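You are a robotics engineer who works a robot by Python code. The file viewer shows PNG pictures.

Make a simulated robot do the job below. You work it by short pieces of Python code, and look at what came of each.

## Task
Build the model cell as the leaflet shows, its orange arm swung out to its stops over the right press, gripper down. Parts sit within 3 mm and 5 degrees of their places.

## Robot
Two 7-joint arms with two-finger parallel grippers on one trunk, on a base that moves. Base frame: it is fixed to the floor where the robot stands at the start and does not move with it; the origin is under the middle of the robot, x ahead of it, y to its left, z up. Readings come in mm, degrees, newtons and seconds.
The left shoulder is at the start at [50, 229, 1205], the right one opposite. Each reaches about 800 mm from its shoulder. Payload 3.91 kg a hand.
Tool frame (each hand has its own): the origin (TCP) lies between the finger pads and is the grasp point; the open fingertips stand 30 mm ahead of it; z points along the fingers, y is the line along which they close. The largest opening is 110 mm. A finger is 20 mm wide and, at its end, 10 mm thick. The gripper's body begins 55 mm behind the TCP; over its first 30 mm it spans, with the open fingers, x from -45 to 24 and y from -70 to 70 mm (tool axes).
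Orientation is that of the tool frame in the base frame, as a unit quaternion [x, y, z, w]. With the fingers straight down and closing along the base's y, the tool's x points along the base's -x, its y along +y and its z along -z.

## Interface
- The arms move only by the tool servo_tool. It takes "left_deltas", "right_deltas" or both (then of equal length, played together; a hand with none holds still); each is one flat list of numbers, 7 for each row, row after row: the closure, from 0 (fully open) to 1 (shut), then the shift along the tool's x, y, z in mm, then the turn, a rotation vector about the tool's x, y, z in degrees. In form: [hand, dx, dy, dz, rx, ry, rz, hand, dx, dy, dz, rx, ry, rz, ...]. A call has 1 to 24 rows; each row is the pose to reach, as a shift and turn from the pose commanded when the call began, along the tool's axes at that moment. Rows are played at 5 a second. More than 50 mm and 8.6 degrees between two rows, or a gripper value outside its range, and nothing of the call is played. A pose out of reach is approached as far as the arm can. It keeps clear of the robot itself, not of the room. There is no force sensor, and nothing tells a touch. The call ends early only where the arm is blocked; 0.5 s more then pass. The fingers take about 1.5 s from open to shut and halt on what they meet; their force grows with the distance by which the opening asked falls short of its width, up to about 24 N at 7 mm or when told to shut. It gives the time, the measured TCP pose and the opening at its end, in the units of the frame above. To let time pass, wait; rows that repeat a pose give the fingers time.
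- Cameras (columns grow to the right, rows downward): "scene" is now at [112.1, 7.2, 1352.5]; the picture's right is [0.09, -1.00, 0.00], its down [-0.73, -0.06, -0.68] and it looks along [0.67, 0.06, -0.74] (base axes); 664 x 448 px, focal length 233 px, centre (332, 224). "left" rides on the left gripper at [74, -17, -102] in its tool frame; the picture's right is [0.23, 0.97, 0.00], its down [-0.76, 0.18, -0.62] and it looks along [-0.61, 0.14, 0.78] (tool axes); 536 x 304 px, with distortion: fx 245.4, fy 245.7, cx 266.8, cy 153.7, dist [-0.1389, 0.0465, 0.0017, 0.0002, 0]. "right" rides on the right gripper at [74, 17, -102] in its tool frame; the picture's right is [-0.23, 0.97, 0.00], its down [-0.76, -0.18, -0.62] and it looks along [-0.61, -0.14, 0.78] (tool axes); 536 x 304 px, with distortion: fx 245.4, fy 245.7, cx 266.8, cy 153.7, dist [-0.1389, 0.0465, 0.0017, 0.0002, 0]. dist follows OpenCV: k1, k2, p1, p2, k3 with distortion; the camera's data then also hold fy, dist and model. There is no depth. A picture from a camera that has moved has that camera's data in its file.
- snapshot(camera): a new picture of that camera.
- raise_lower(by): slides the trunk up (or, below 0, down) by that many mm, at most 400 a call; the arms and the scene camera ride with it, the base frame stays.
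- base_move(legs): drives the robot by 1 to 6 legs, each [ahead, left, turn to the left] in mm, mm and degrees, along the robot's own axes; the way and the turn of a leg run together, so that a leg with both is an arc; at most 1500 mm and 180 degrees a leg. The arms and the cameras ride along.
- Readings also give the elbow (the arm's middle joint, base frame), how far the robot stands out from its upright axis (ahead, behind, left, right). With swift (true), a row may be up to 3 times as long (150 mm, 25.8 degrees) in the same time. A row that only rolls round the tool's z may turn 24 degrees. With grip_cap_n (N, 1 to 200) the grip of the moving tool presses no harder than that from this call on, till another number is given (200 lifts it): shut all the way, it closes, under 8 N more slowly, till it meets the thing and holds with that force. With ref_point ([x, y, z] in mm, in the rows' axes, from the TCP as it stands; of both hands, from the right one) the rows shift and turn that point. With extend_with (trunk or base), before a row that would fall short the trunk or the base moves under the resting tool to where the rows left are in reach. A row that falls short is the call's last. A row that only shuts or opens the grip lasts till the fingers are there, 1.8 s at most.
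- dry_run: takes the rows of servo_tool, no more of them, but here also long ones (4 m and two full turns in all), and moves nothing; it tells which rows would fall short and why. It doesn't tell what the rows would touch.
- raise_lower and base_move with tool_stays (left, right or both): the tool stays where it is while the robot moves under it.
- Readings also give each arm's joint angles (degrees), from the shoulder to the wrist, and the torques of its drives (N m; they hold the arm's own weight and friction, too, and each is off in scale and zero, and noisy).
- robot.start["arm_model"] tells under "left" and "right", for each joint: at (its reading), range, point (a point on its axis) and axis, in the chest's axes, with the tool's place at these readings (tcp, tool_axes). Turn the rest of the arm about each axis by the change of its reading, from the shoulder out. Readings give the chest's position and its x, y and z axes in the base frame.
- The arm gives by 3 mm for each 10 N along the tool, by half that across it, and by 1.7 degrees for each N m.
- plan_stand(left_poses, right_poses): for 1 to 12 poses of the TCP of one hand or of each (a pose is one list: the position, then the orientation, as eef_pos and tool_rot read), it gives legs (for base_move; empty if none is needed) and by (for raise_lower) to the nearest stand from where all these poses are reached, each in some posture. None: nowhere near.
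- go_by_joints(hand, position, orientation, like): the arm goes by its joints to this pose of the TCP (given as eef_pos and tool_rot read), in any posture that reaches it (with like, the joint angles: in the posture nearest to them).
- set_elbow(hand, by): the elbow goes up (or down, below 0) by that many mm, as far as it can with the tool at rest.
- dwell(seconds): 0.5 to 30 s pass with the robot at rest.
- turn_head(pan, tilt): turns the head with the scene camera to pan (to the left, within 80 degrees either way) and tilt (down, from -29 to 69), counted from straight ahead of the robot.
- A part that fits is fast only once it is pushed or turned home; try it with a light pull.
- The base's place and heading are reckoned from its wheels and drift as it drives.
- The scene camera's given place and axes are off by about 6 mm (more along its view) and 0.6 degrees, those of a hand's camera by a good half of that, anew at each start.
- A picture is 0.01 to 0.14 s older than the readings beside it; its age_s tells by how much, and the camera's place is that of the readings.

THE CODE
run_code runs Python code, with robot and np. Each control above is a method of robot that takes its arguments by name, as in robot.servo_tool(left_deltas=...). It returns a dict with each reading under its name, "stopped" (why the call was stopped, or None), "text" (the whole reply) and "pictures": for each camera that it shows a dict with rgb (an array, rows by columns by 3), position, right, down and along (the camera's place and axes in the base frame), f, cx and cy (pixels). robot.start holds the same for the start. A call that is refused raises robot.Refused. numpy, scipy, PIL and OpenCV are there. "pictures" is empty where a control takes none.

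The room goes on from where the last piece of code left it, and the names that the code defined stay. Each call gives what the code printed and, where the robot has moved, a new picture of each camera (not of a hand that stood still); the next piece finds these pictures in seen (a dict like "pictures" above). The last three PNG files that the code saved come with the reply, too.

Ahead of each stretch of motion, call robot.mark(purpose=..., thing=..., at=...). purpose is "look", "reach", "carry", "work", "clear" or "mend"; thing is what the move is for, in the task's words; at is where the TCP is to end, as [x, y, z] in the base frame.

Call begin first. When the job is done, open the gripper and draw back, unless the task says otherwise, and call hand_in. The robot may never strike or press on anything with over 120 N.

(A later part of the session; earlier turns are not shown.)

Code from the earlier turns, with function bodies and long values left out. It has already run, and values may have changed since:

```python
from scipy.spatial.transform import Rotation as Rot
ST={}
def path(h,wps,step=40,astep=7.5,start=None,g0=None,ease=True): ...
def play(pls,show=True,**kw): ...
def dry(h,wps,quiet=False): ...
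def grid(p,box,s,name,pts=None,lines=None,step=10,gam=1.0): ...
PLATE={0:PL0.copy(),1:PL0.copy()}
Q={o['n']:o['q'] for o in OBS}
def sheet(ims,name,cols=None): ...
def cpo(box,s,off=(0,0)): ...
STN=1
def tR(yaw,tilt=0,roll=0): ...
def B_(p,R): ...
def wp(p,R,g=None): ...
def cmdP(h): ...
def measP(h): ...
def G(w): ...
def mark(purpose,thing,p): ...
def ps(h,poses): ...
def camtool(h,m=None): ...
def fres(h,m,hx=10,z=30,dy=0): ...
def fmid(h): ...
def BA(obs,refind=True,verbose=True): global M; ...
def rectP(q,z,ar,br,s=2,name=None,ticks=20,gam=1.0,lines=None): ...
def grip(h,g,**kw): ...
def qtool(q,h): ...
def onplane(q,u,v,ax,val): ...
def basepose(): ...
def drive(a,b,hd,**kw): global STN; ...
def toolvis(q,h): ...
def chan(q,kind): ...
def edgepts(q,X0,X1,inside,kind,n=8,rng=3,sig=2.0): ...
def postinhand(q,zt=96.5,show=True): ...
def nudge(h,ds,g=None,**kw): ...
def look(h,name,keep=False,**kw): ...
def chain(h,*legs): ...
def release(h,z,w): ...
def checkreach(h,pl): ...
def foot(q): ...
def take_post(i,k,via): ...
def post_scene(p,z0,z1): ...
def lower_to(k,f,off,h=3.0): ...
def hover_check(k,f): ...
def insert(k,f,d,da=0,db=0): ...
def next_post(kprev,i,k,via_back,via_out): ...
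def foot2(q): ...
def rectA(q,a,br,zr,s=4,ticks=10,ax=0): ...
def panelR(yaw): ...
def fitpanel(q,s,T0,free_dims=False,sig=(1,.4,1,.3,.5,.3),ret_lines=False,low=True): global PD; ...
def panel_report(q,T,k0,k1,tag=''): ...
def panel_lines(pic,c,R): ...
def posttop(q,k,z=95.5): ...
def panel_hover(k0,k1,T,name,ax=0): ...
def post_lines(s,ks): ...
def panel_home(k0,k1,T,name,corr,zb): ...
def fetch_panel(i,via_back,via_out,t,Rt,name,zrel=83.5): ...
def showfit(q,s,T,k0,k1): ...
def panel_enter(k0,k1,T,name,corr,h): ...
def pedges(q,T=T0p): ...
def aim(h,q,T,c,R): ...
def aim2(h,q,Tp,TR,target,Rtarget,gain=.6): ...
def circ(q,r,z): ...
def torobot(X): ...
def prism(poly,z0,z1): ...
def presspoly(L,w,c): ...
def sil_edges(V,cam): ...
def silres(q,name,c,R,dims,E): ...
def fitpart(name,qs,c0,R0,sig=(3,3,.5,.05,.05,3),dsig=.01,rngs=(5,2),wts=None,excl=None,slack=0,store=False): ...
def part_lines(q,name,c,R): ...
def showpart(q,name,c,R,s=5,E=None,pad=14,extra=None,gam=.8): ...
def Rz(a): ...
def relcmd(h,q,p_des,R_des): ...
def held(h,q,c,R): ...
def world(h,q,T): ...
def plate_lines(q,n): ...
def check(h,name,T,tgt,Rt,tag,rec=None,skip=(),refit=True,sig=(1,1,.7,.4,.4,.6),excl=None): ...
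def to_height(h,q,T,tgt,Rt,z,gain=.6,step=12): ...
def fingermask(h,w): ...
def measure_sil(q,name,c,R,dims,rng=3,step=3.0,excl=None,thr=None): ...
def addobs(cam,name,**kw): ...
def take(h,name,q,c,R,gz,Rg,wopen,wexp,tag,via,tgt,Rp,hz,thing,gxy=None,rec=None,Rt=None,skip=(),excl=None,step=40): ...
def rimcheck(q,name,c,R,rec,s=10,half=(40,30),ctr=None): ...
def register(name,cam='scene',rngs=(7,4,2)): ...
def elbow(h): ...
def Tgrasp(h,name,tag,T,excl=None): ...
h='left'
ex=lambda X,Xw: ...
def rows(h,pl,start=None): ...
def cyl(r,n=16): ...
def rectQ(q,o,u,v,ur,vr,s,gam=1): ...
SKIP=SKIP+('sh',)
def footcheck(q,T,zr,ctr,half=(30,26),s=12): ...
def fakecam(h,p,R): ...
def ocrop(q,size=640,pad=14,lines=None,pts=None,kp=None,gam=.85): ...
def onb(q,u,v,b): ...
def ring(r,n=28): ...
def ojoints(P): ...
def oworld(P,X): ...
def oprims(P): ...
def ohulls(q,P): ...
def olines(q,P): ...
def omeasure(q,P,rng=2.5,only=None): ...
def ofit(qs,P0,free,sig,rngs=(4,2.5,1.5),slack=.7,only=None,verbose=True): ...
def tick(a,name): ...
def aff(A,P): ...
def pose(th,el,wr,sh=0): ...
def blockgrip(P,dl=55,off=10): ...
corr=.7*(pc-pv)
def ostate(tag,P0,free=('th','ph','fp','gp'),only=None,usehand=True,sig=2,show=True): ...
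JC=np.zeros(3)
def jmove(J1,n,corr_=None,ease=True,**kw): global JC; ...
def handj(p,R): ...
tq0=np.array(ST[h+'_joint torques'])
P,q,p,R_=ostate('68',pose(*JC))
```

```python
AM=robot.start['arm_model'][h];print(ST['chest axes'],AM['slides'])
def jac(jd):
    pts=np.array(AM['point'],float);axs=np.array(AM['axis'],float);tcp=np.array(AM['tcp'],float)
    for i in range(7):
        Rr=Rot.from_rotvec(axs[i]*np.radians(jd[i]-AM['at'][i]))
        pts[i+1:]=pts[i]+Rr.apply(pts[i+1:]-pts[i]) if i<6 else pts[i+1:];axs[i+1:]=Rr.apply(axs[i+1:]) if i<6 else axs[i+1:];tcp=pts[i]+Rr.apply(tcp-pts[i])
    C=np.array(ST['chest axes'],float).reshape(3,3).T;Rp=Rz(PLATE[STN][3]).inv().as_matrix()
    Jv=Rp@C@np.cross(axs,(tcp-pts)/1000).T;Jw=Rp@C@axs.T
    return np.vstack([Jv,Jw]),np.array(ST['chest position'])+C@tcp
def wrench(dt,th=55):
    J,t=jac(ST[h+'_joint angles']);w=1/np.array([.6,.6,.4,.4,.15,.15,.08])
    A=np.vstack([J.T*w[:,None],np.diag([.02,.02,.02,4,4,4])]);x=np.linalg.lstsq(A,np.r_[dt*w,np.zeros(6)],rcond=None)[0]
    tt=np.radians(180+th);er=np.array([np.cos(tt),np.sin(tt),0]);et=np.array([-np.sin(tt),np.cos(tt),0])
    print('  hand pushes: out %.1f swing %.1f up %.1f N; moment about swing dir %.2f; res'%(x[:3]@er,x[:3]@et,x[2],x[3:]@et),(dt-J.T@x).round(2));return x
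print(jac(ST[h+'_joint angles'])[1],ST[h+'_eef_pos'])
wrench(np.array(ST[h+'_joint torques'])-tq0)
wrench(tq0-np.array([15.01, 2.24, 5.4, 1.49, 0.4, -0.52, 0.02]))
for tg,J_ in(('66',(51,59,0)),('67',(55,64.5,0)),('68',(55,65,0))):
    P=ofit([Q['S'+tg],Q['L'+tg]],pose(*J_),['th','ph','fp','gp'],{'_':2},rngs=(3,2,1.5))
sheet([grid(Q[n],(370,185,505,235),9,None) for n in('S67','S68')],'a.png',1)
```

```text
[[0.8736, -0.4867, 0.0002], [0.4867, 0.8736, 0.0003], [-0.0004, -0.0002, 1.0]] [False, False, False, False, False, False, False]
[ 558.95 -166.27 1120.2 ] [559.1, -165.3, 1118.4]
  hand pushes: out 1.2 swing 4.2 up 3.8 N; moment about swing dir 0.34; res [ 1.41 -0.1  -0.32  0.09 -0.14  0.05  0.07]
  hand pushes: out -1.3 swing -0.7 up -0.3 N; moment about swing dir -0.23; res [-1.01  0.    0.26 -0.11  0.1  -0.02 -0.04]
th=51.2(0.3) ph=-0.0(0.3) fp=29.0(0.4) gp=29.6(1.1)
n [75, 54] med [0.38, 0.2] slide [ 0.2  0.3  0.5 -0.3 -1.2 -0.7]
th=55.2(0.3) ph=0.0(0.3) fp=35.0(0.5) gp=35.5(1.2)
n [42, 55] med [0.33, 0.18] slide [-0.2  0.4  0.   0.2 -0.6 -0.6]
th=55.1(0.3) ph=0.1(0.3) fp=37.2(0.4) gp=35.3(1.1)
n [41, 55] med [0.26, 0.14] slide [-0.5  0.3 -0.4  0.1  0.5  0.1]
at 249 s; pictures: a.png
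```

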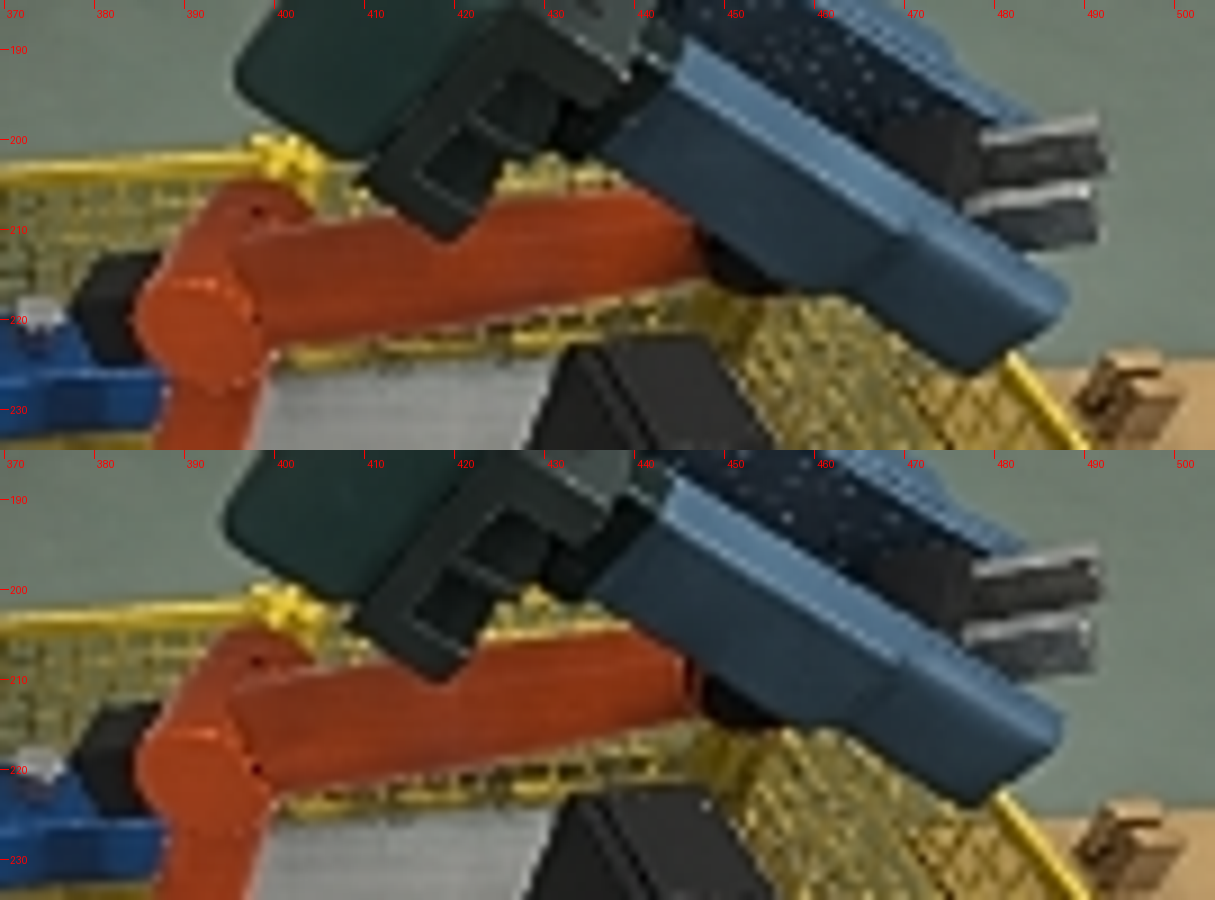

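```python
jmove([55.6,68,0],2)
P,q,p,R_=ostate('69',pose(55,67,0));handj(p,R_);wrench(np.array(ST[h+'_joint torques'])-tq0)
sheet([grid(Q[n],(370,180,505,230),9,None) for n in('S68','S69')],'b.png',1)
```

```text
left at [ 559.2 -165.1 1118.3] err [-3.9 -4.4 -4.5] ang 0.78 w 29.6 j [68.5, 49.3, -68.9, 105.9, -51.2, 40.6, -53.6] t 249.5
L69 left edges 4 med 0.07 dpos(plate) [ 0.01  0.44 -0.27] drot [-0.09  0.03 -0.04]
  tool [-55.46 -95.57 245.93] vis-cmd [-4.43 -3.38 -4.89] meas-cmd [-4.65 -3.61 -4.52] rot [-0.45 -0.68 -0.04]
S69 scene edges 248 med 0.13 dpos(plate) [ 0.33 -0.01 -0.03] drot [-0.04  0.01 -0.03]
th=55.3(0.3) ph=-0.3(0.3) fp=36.7(0.4) gp=37.4(1.0)
n [44, 55] med [0.29, 0.15] slide [-0.5  0.3 -0.6  0.5  0.1  0.2]
  joints: turret 55.3 shoulder -0.3 elbow 66.3 wrist -0.8 | my elbow [ 43.34 352.38 265.6 ] tq [18.17, 3.3, 9.19, 0.84, 1.91, -1.1, 0.1]
  hand implies turret 55.0 elbow 65.2 wrist -2.3 shoulder 0.2 res [ 0.  -0.   0.   0.  -0.  -0.1]
  hand pushes: out -4.8 swing 0.3 up 9.3 N; moment about swing dir -0.13; res [ 0.73 -0.33 -0.48 -0.67  0.25  0.08 -0.05]
at 249 s; pictures: scene, a.png, b.png
```

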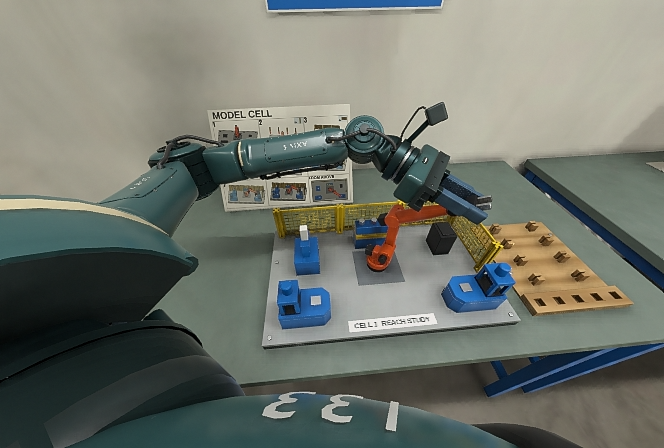

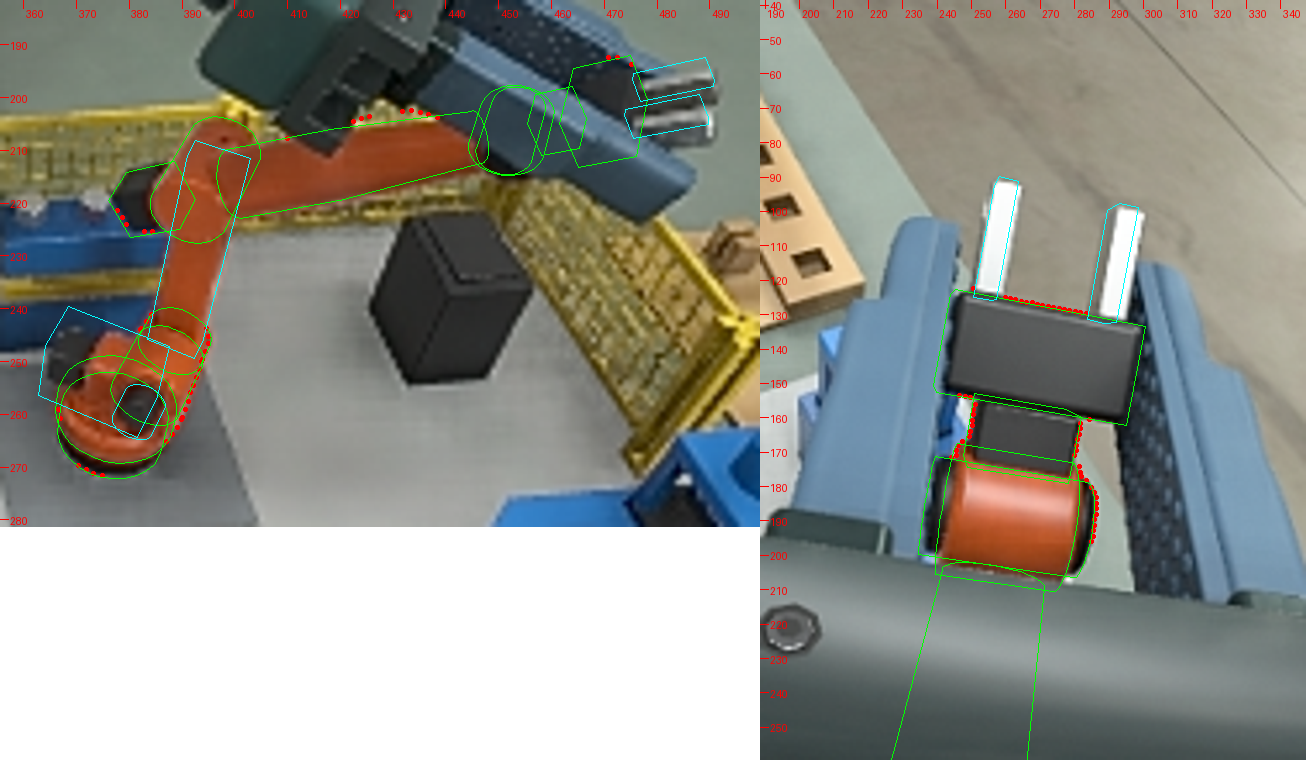

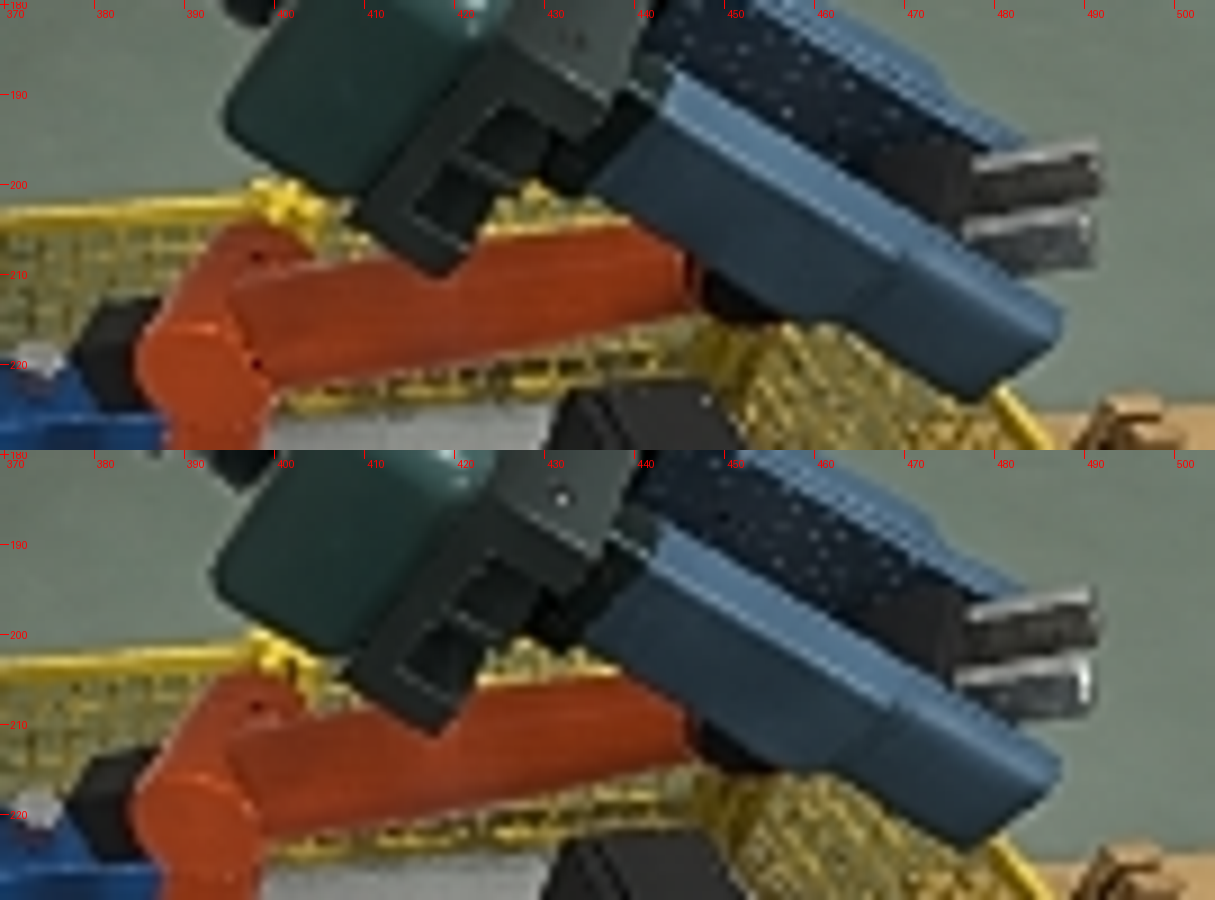

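```python
mark('work',"orange arm's gripper",blockgrip(pose(55,65.5,90))[0])
jmove([55.3,66,4],1,show=False)
jmove([55.3,66,84],15)
P,q,p,R_=ostate('70',pose(55,66,84));handj(p,R_);tq1=np.array(ST[h+'_joint torques'])
```

```text
left at [ 557.1 -171.4 1089.1] err [-1.  -0.9 -2. ] ang 0.53 w 29.3 j [107.3, 11.1, -101.4, 83.1, -75.4, 96.5, -15.6] t 253.2
L70 left edges 248 med 0.12 dpos(plate) [-2.64 -0.57 -0.46] drot [-0.01 -0.1  -0.02]
  tool [ -61.26 -102.66  216.89] vis-cmd [-3.47 -1.75 -2.22] meas-cmd [-1.1  -0.69 -2.01] rot [-0.04  0.41 -0.14]
S70 scene edges 262 med 0.13 dpos(plate) [ 0.82 -0.25  0.07] drot [-0.1  -0.04 -0.02]
th=54.4(0.2) ph=0.6(0.3) fp=36.4(0.5) gp=-48.6(1.7)
n [38, 49] med [0.25, 0.19] slide [-0.5  0.2 -0.5 -0.2 -0.3  0.1]
  joints: turret 54.4 shoulder 0.6 elbow 67.0 wrist 85.1 | my elbow [ -3.14 156.05 425.7 ] tq [20.32, 2.64, 4.7, -1.51, -0.98, 0.84, -0.02]
  hand implies turret 54.7 elbow 64.8 wrist 82.1 shoulder 0.2 res [ 0.  -0.  -0.  -0.1 -0.  -0.2]
at 253 s; pictures: scene, left, a.png
```

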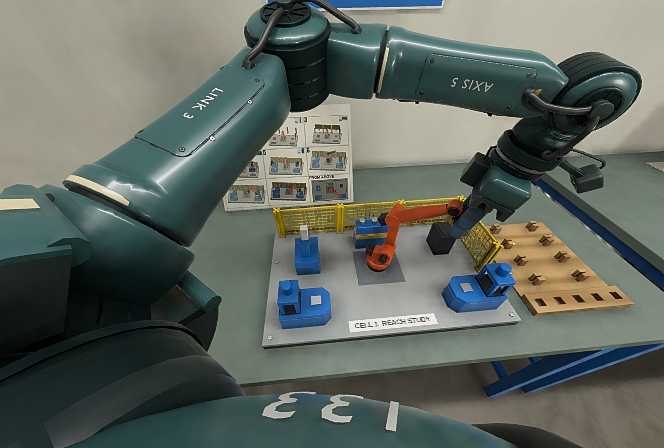

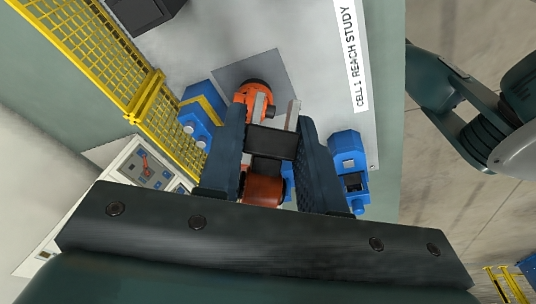

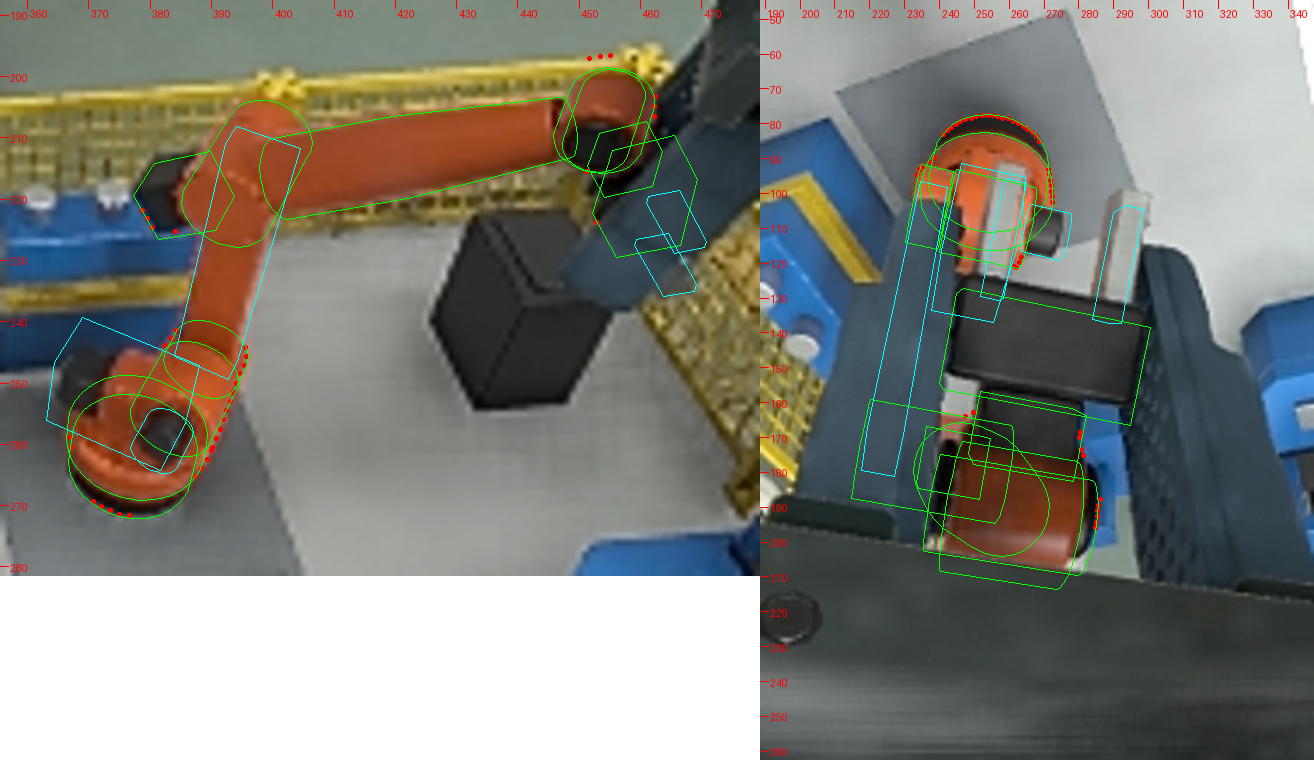

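```python
jmove([55.6,66.4,94],4)
P,q,p,R_=ostate('71',pose(55,66,90),show=False);handj(p,R_);wrench(np.array(ST[h+'_joint torques'])-tq1)
sheet([grid(Q[n],(220,80,320,215),4.5,None) for n in('L64','L70','L71')],'a.png')
sheet([grid(Q[n],(370,180,505,250),8,None) for n in('S70','S71')],'b.png',1)
```

```text
left at [ 556.9 -170.5 1086.9] err [-2.7 -1.9 -1.7] ang 0.73 w 29.4 j [107.8, 5.4, -104.6, 78.3, -75.7, 102.7, -16.1] t 254.4
L71 left edges 228 med 0.11 dpos(plate) [-1.02 -1.   -0.55] drot [0.08 0.04 0.06]
  tool [ -60.46 -101.99  214.44] vis-cmd [-4.52 -2.64 -2.14] meas-cmd [-2.99 -1.34 -1.68] rot [-0.09  0.74  0.27]
S71 scene edges 262 med 0.13 dpos(plate) [ 0.59 -0.38  0.1 ] drot [-0.09 -0.03 -0.03]
th=54.6(0.1) ph=0.2(0.3) fp=34.6(0.3) gp=-55.5(1.7)
n [35, 77] med [0.2, 0.14] slide [-0.4  0.2 -0.4 -0.1 -0.2 -0.3]
  joints: turret 54.6 shoulder 0.2 elbow 64.9 wrist 90.2 | my elbow [-20.74 129.   427.8 ] tq [19.87, 3.42, 3.15, -1.66, -1.17, 1.36, 0.26]
  hand implies turret 54.8 elbow 65.8 wrist 91.8 shoulder 0.9 res [ 0.  -0.   0.  -0.1  0.  -0.1]
  hand pushes: out -3.3 swing -0.2 up -1.9 N; moment about swing dir 0.09; res [ 0.28 -0.35 -0.21 -0.06  0.01  0.    0.03]
at 254 s; pictures: scene, left, a.png, b.png
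```

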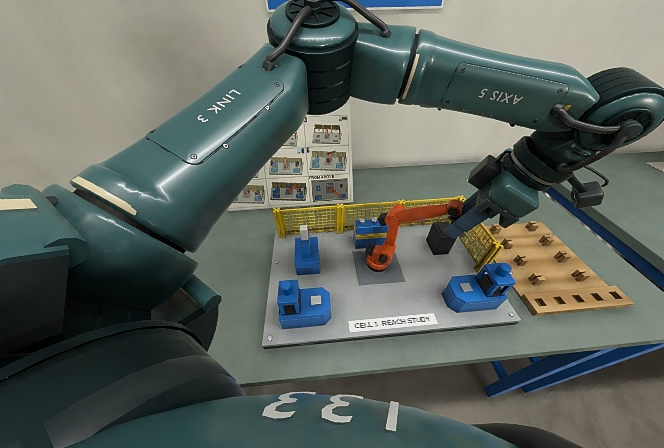

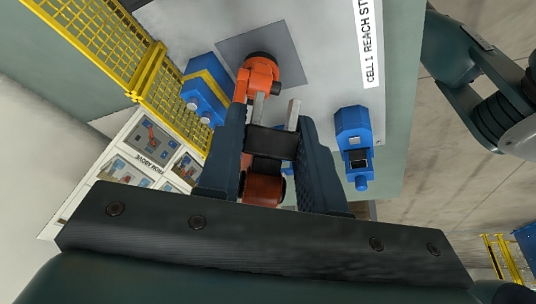

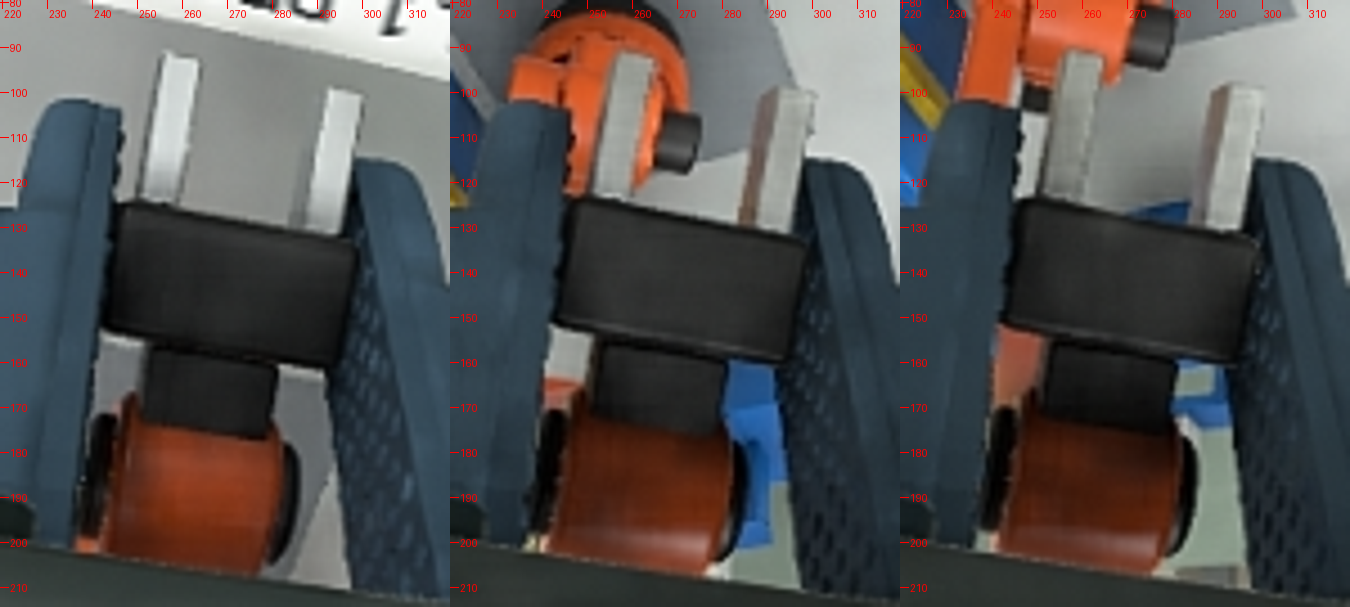

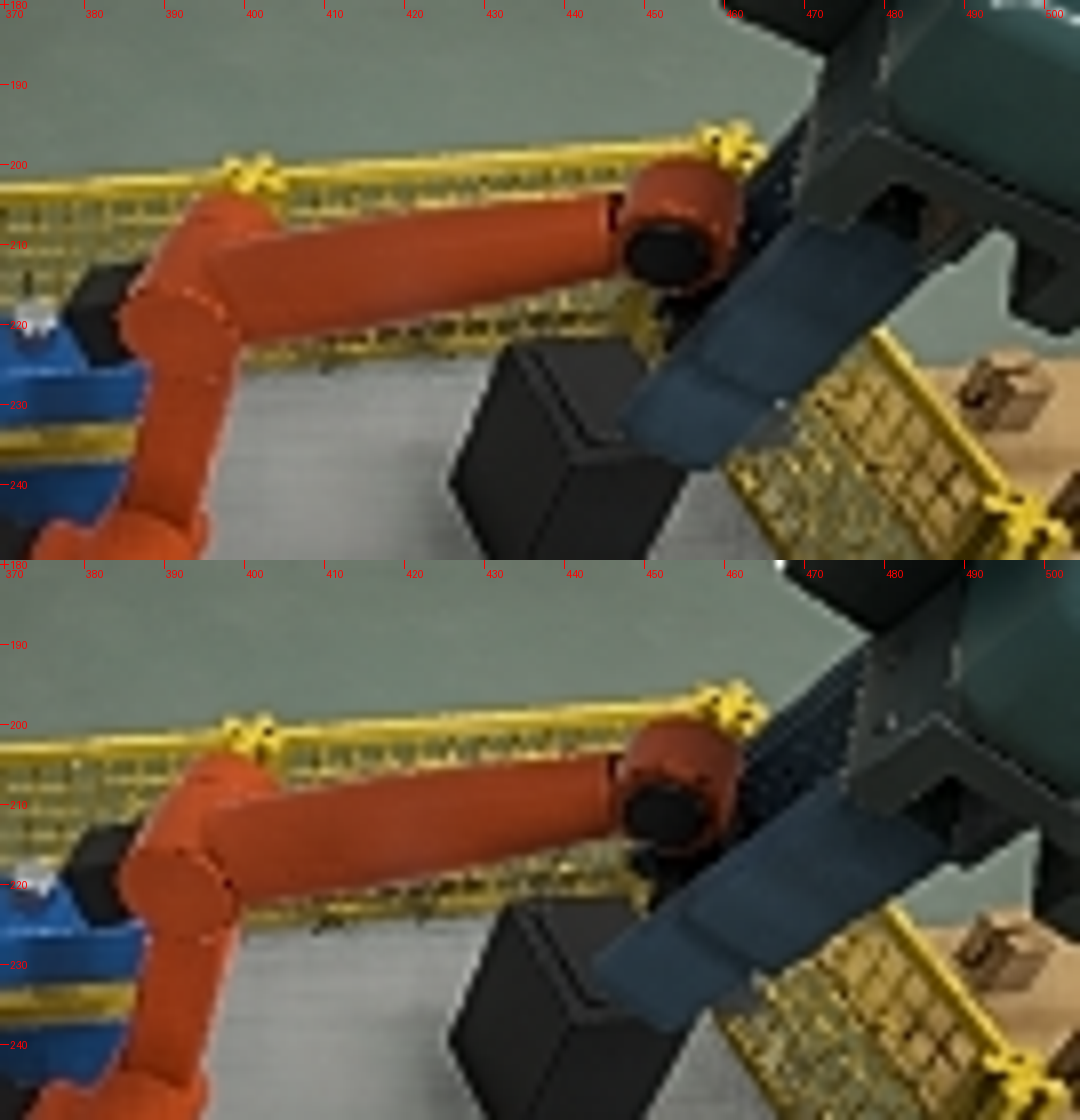

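```python
jmove([55.7,66.6,98.5],2)
P,q,p,R_=ostate('72',pose(55,65.5,90),show=False);handj(p,R_);wrench(np.array(ST[h+'_joint torques'])-tq1)
sheet([grid(Q[n],(220,80,320,215),4.5,None) for n in('L70','L71','L72')],'a.png')
sheet([grid(Q[n],(370,180,505,250),8,None) for n in('S71','S72')],'b.png',1)
```

```text
left at [ 556.8 -170.7 1086.8] err [-3.5 -3.1 -0.8] ang 0.89 w 29.4 j [111.0, 1.9, -110.1, 76.0, -72.0, 102.5, -17.5] t 255.2
L72 left edges 217 med 0.12 dpos(plate) [-1.01 -0.43 -0.08] drot [0.11 0.1  0.08]
  tool [ -60.35 -101.92  214.6 ] vis-cmd [-5.28 -3.47 -0.98] meas-cmd [-4.   -2.42 -0.79] rot [-0.2   0.95  0.26]
S72 scene edges 263 med 0.13 dpos(plate) [-0.26  0.01  0.18] drot [-0.04 -0.03 -0.03]
th=54.6(0.1) ph=0.3(0.5) fp=34.8(0.3) gp=-55.8(1.0)
n [34, 96] med [0.19, 0.18] slide [-0.3  0.2 -0.3 -0.3 -0.3 -0.5]
  joints: turret 54.6 shoulder 0.3 elbow 65.1 wrist 90.6 | my elbow [-37.21 115.76 440.1 ] tq [18.99, 4.5, 1.57, -1.12, -1.87, 1.56, 0.15]
  hand implies turret 54.8 elbow 67.7 wrist 96.8 shoulder 1.8 res [ 0.  -0.  -0.  -0.2  0.  -0.2]
  hand pushes: out -7.0 swing 1.4 up -4.9 N; moment about swing dir 0.16; res [ 0.32 -0.31 -0.12  0.38 -0.07 -0.    0.02]
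at 255 s; pictures: scene, left, a.png, b.png
```

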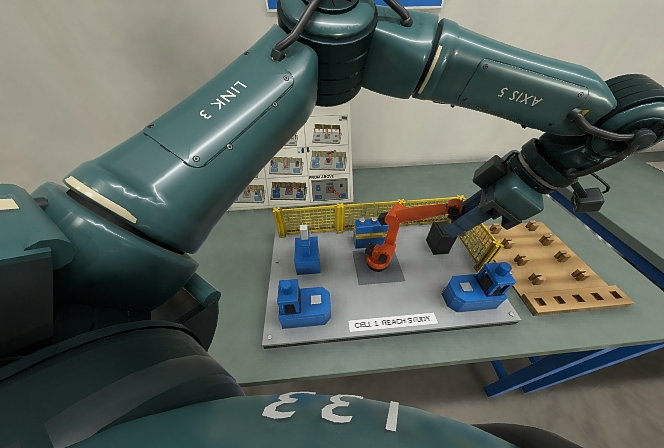

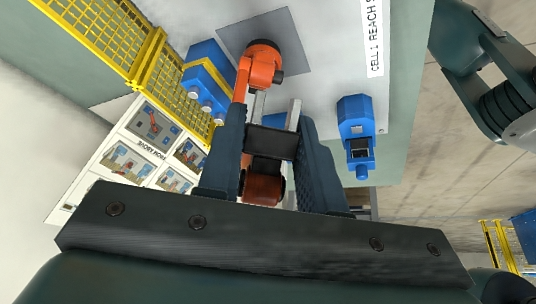

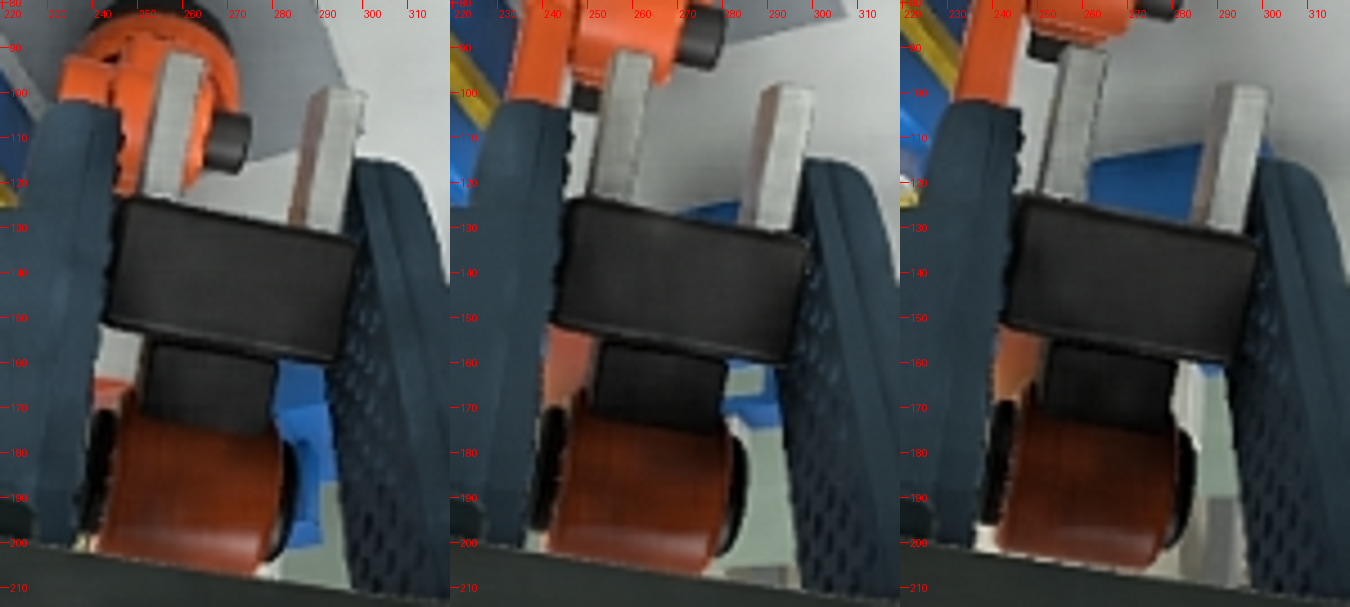

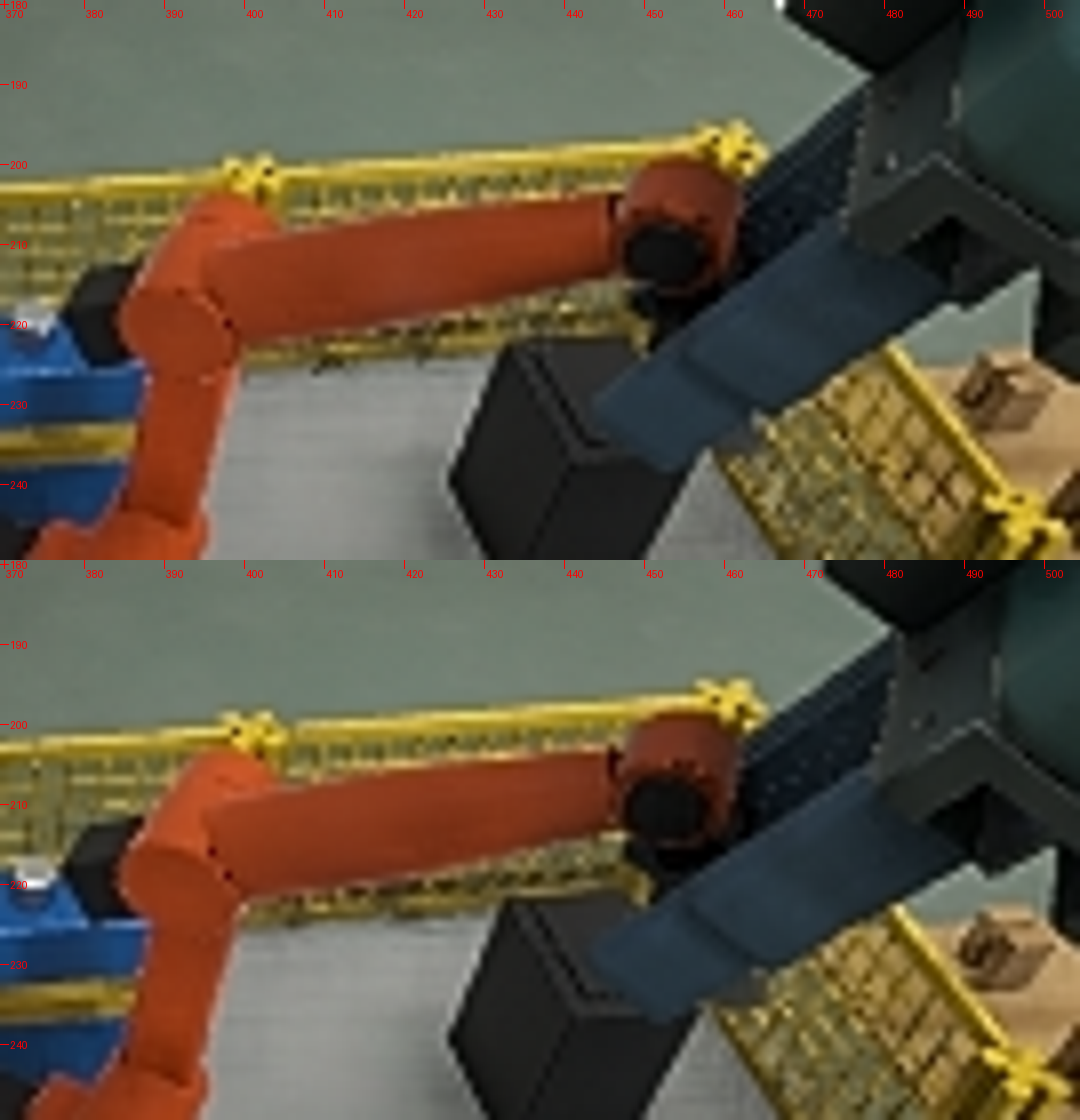

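```python
def hubgrip(sh,th=55,tilt0=20,k=.92,off=10):
    P=pose(th,65,90,sh);S,E,W=ojoints(P);tl=tilt0-k*sh;t=np.radians(tl)
    return oworld(P,[E[0]-off*np.sin(t),-7.25,E[1]+off*np.cos(t)])[0],tR(180+th,tl)
def inplane(r,z,tl,l=0,g=None): return wp(oworld(pose(55,0,0),[r,l,z])[0]+corr,tR(235,tl),g)
gH,RH=hubgrip(0);p0,R0=cmdP(h)
route=[inplane(132,238,-28),inplane(100,258,-12,-3),inplane(50,238,8,-6),wp(gH+corr-32*RH.apply([0,0,1]),RH),wp(gH+corr,RH)]
if dry(h,route+[wp(*hubgrip(s)) for s in(10,20,30,38)]):
    mark('clear',"orange arm's gripper",oworld(pose(55,0,0),[132,0,238])[0])
    play({h:[B_(p0,R0)+(G(70),)]},show=False)
    mark('reach',"orange arm's elbow",gH)
    play({h:chain(h,(route[:4],26,True))[:-1]+path(h,route[3:],16,start=route[3][:2],g0=G(70),ease=False)})
    P,q,p,R_=ostate('73',pose(55,65,90),show=True);print('TCP - ideal',p-gH)
```

```text
every row is in reach
left at [ 608.3  -71.4 1045.9] err [-2.3 -0.1  0.4] ang 0.4 w 69.8 j [101.4, 48.0, -102.0, 103.7, -72.4, 68.0, -33.6] t 259.0
L73 left edges 155 med 0.08 dpos(plate) [-1.11 -0.32 -0.35] drot [-0.01 -0.21 -0.07]
  tool [  8.94 -13.7  173.36] vis-cmd [-2.98 -0.84 -0.14] meas-cmd [-2.33  0.3   0.4 ] rot [-0.08 -0.19  0.27]
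S73 scene edges 256 med 0.12 dpos(plate) [ 0.15  0.04 -0.35] drot [-0.    0.01 -0.01]
th=54.9(0.1) ph=0.3(0.1) fp=35.3(0.2) gp=-55.2(1.4)
n [42, 284] med [0.18, 0.17] slide [-0.4  0.1 -0.3  1.1  0.2 -2.8]
  joints: turret 54.9 shoulder 0.3 elbow 65.6 wrist 90.5 | my elbow [ 50.75 336.37 375.3 ] tq [14.63, -0.36, 5.16, 0.61, 0.21, -0.34, 0.04]
Traceback (most recent call last):
  File "code142", line 12, in <module>
    P,q,p,R_=ostate('73',pose(55,65,90),show=True);print('TCP - ideal',p-gH)
             ~~~~~~^^^^^^^^^^^^^^^^^^^^^^^^^^^^^^^
  File "code132", line 12, in ostate
    sheet([ocrop(s,760,pad=10,lines=olines(s,P),kp=kp,pts=[e for _,e,_ in ofit.Es[0]]),ocrop(q,760,pad=50,lines=olines(q,P),kp=kp2,pts=[e for _,e,_ in ofit.Es[-1]] if usehand else None)],'a.png')
                                                                                       ~~~~~^^^^^^^^^^^^^^^^^^^^^^^^^^^^^^^^^^^^^^^^^^^^^^^^^^^^^^^^^^^^^^^^^^^^^^^^^^^^^^^^^^^^^^^^^^^^^
  File "code122", line 4, in ocrop
    return grid(q,box,size/max(box[2]-box[0],box[3]-box[1]),None,lines=lines,pts=pts,gam=gam)
  File "code12", line 13, in grid
    im=Image.fromarray(a).crop(box);im=im.resize((int(im.width*s),int(im.height*s)),Image.BICUBIC)
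ValueError: Coordinate 'lower' is less than 'upper'
at 259 s; pictures: scene, left
```

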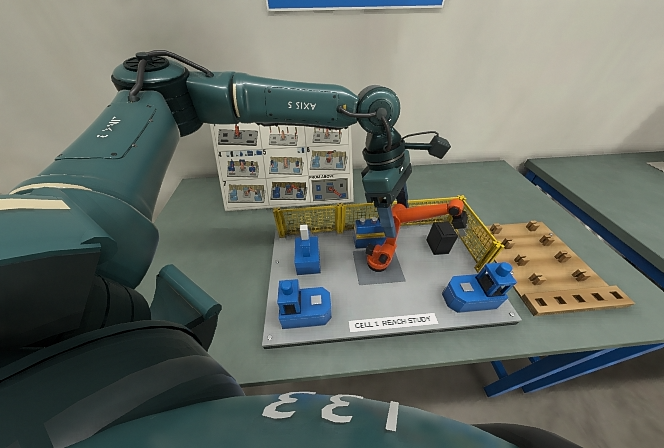

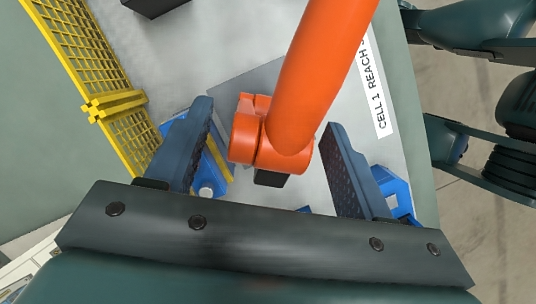

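```python
def ostate(tag,P0,free=('th','ph','fp','gp'),usehand=True,sig=2,show=True):
    q,p,R_=look(h,'L'+tag,skip=SKIP,keep=False);s=addobs('scene','S'+tag,skip=SKIP,keep=False)
    P=ofit([s,q] if usehand else [s],P0,list(free),{'_':sig},rngs=(3,2,1.5))
    print('  joints: turret %.1f shoulder %.1f elbow %.1f wrist %.1f'%(P['th'],P['ph'],P['fp']+30+P['ph'],P['fp']-P['gp']),'tq',ST[h+'_joint torques'])
    if show:
        kp=np.vstack([V for k,(V,c) in oprims(P).items() if k in('base','ehub','motor','f1','f2','whub')])
        sheet([ocrop(s,900,pad=10,lines=olines(s,P),kp=kp,pts=[e for _,e,_ in ofit.Es[0]]),grid(q,(180,0,400,220),3,None,lines=olines(q,P),step=20)],'a.png')
    return P,q,p,R_
p,R_=toolvis(Q['L73'],h);print(p-gH)
corr=corr+.85*(gH-p);print(corr)
play({h:[B_(gH+corr,RH)+(G(52),)]},show=False);grip(h,1.0)
print('width',ST[h+'_width'],ST[h+'_joint torques'])
SH=0;TH=55
def smove(s1,n,th1=None):
    global SH,TH
    th1=TH if th1 is None else th1;w=np.ones(n)
    if n>3: w[0]=w[-1]=.5
    pl=[]
    for t in np.cumsum(w)/w.sum():
        p,R=hubgrip(SH+t*(s1-SH),TH+t*(th1-TH));pl.append(B_(p+corr,R)+(1.0,))
    SH,TH=s1,th1;return play({h:pl})
if abs(ST[h+'_width']-41.5)<3:
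    mark('work',"orange arm's upper arm",hubgrip(35)[0])
    smove(31,11,55.3)
    P,q,p,R_=ostate('74',pose(55,65.5,90,31));print('TCP - ideal',p-hubgrip(31)[0]);tq2=np.array(ST[h+'_joint torques'])
```

```text
[-1.85 -0.05 -0.03]
[2.7  0.83 0.13]
left at [ 610.3  -72.3 1045.4] err [-1.9 -1.4 -0.1] ang 0.26 w 42.2 j [101.3, 48.1, -102.0, 103.5, -72.4, 68.1, -33.8] t 260.8
width 42.2 [15.31, -1.53, 5.81, 0.33, 0.24, -0.59, -0.01]
left at [ 585.6 -125.8 1031.2] err [-1.4  1.3  0.9] ang 0.88 w 42.2 j [106.4, 20.6, -110.1, 91.9, -77.7, 84.6, -18.2] t 263.5
L74 left edges 186 med 0.12 dpos(plate) [-1.91 -0.19 -0.17] drot [-0.11 -0.21 -0.08]
  tool [-23.96 -62.16 159.18] vis-cmd [-2.49  1.26  0.86] meas-cmd [-1.13  1.49  0.89] rot [ 0.24 -0.95  0.27]
S74 scene edges 261 med 0.13 dpos(plate) [ 0.2  -0.21  0.01] drot [-0.04 -0.01 -0.  ]
th=55.1(0.1) ph=30.7(0.1) fp=5.7(0.2) gp=-86.2(1.1)
n [79, 206] med [0.15, 0.18] slide [-0.3  0.4 -0.2  0.7  0.2 -1.6]
  joints: turret 55.1 shoulder 30.7 elbow 66.4 wrist 91.9 tq [16.85, -0.55, 5.3, -0.91, -0.28, -0.8, 0.32]
TCP - ideal [0.55 1.9  1.  ]
at 263 s; pictures: scene, left, a.png
```

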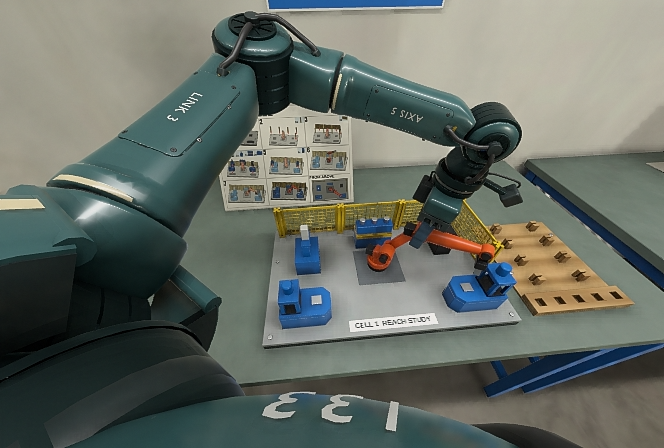

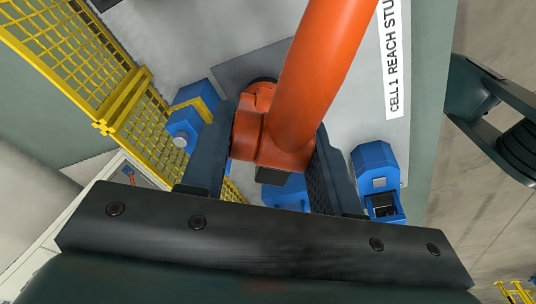

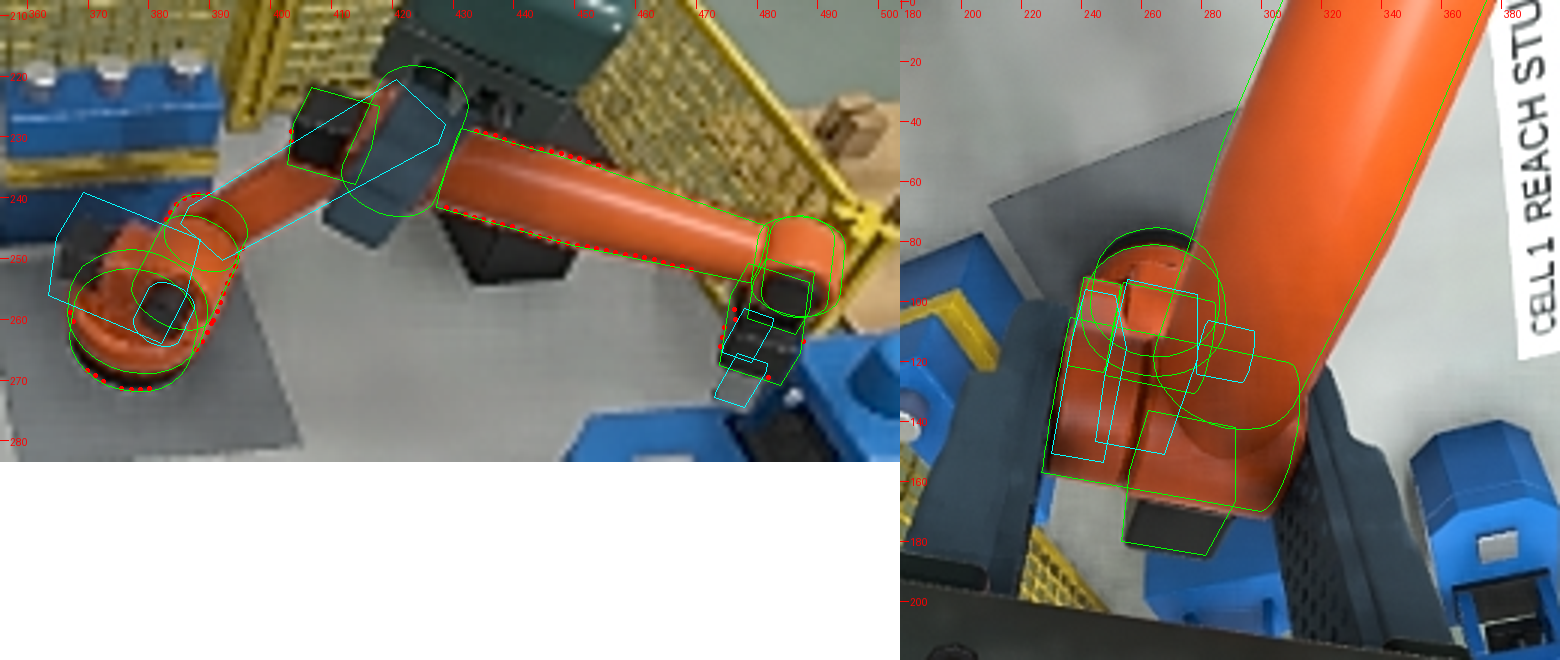

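```python
smove(37,4,56)
P,q,p,R_=ostate('75',pose(55,66,90.5,35.5));print('TCP - ideal',p-hubgrip(35)[0]);wrench(np.array(ST[h+'_joint torques'])-tq2)
```

```text
left at [ 581.8 -133.9 1026.8] err [-1.8  3.1  3.1] ang 0.83 w 42.2 j [105.9, 16.0, -111.2, 88.5, -77.9, 87.5, -17.3] t 264.6
L75 left edges 189 med 0.12 dpos(plate) [-0.92  0.15 -1.1 ] drot [-0.17 -0.05 -0.01]
  tool [-28.48 -69.13 153.92] vis-cmd [-1.93  3.41  2.23] meas-cmd [-1.25  3.34  3.11] rot [0.25 0.15 0.84]
S75 scene edges 262 med 0.13 dpos(plate) [ 0.3  -0.58 -0.11] drot [-0.05 -0.02 -0.02]
th=55.1(0.1) ph=35.6(0.1) fp=0.3(0.2) gp=-92.4(1.0)
n [84, 204] med [0.16, 0.17] slide [-0.7  0.4 -0.3  0.6  0.5 -1.8]
  joints: turret 55.1 shoulder 35.6 elbow 65.9 wrist 92.6 tq [15.0, -1.86, 5.25, -1.33, -0.55, -1.34, 0.63]
TCP - ideal [0.09 0.73 0.04]
  hand pushes: out 3.3 swing 1.8 up -4.0 N; moment about swing dir 0.23; res [-0.65 -0.51  0.32 -0.15 -0.07  0.1   0.04]
at 265 s; pictures: scene, left, a.png
```

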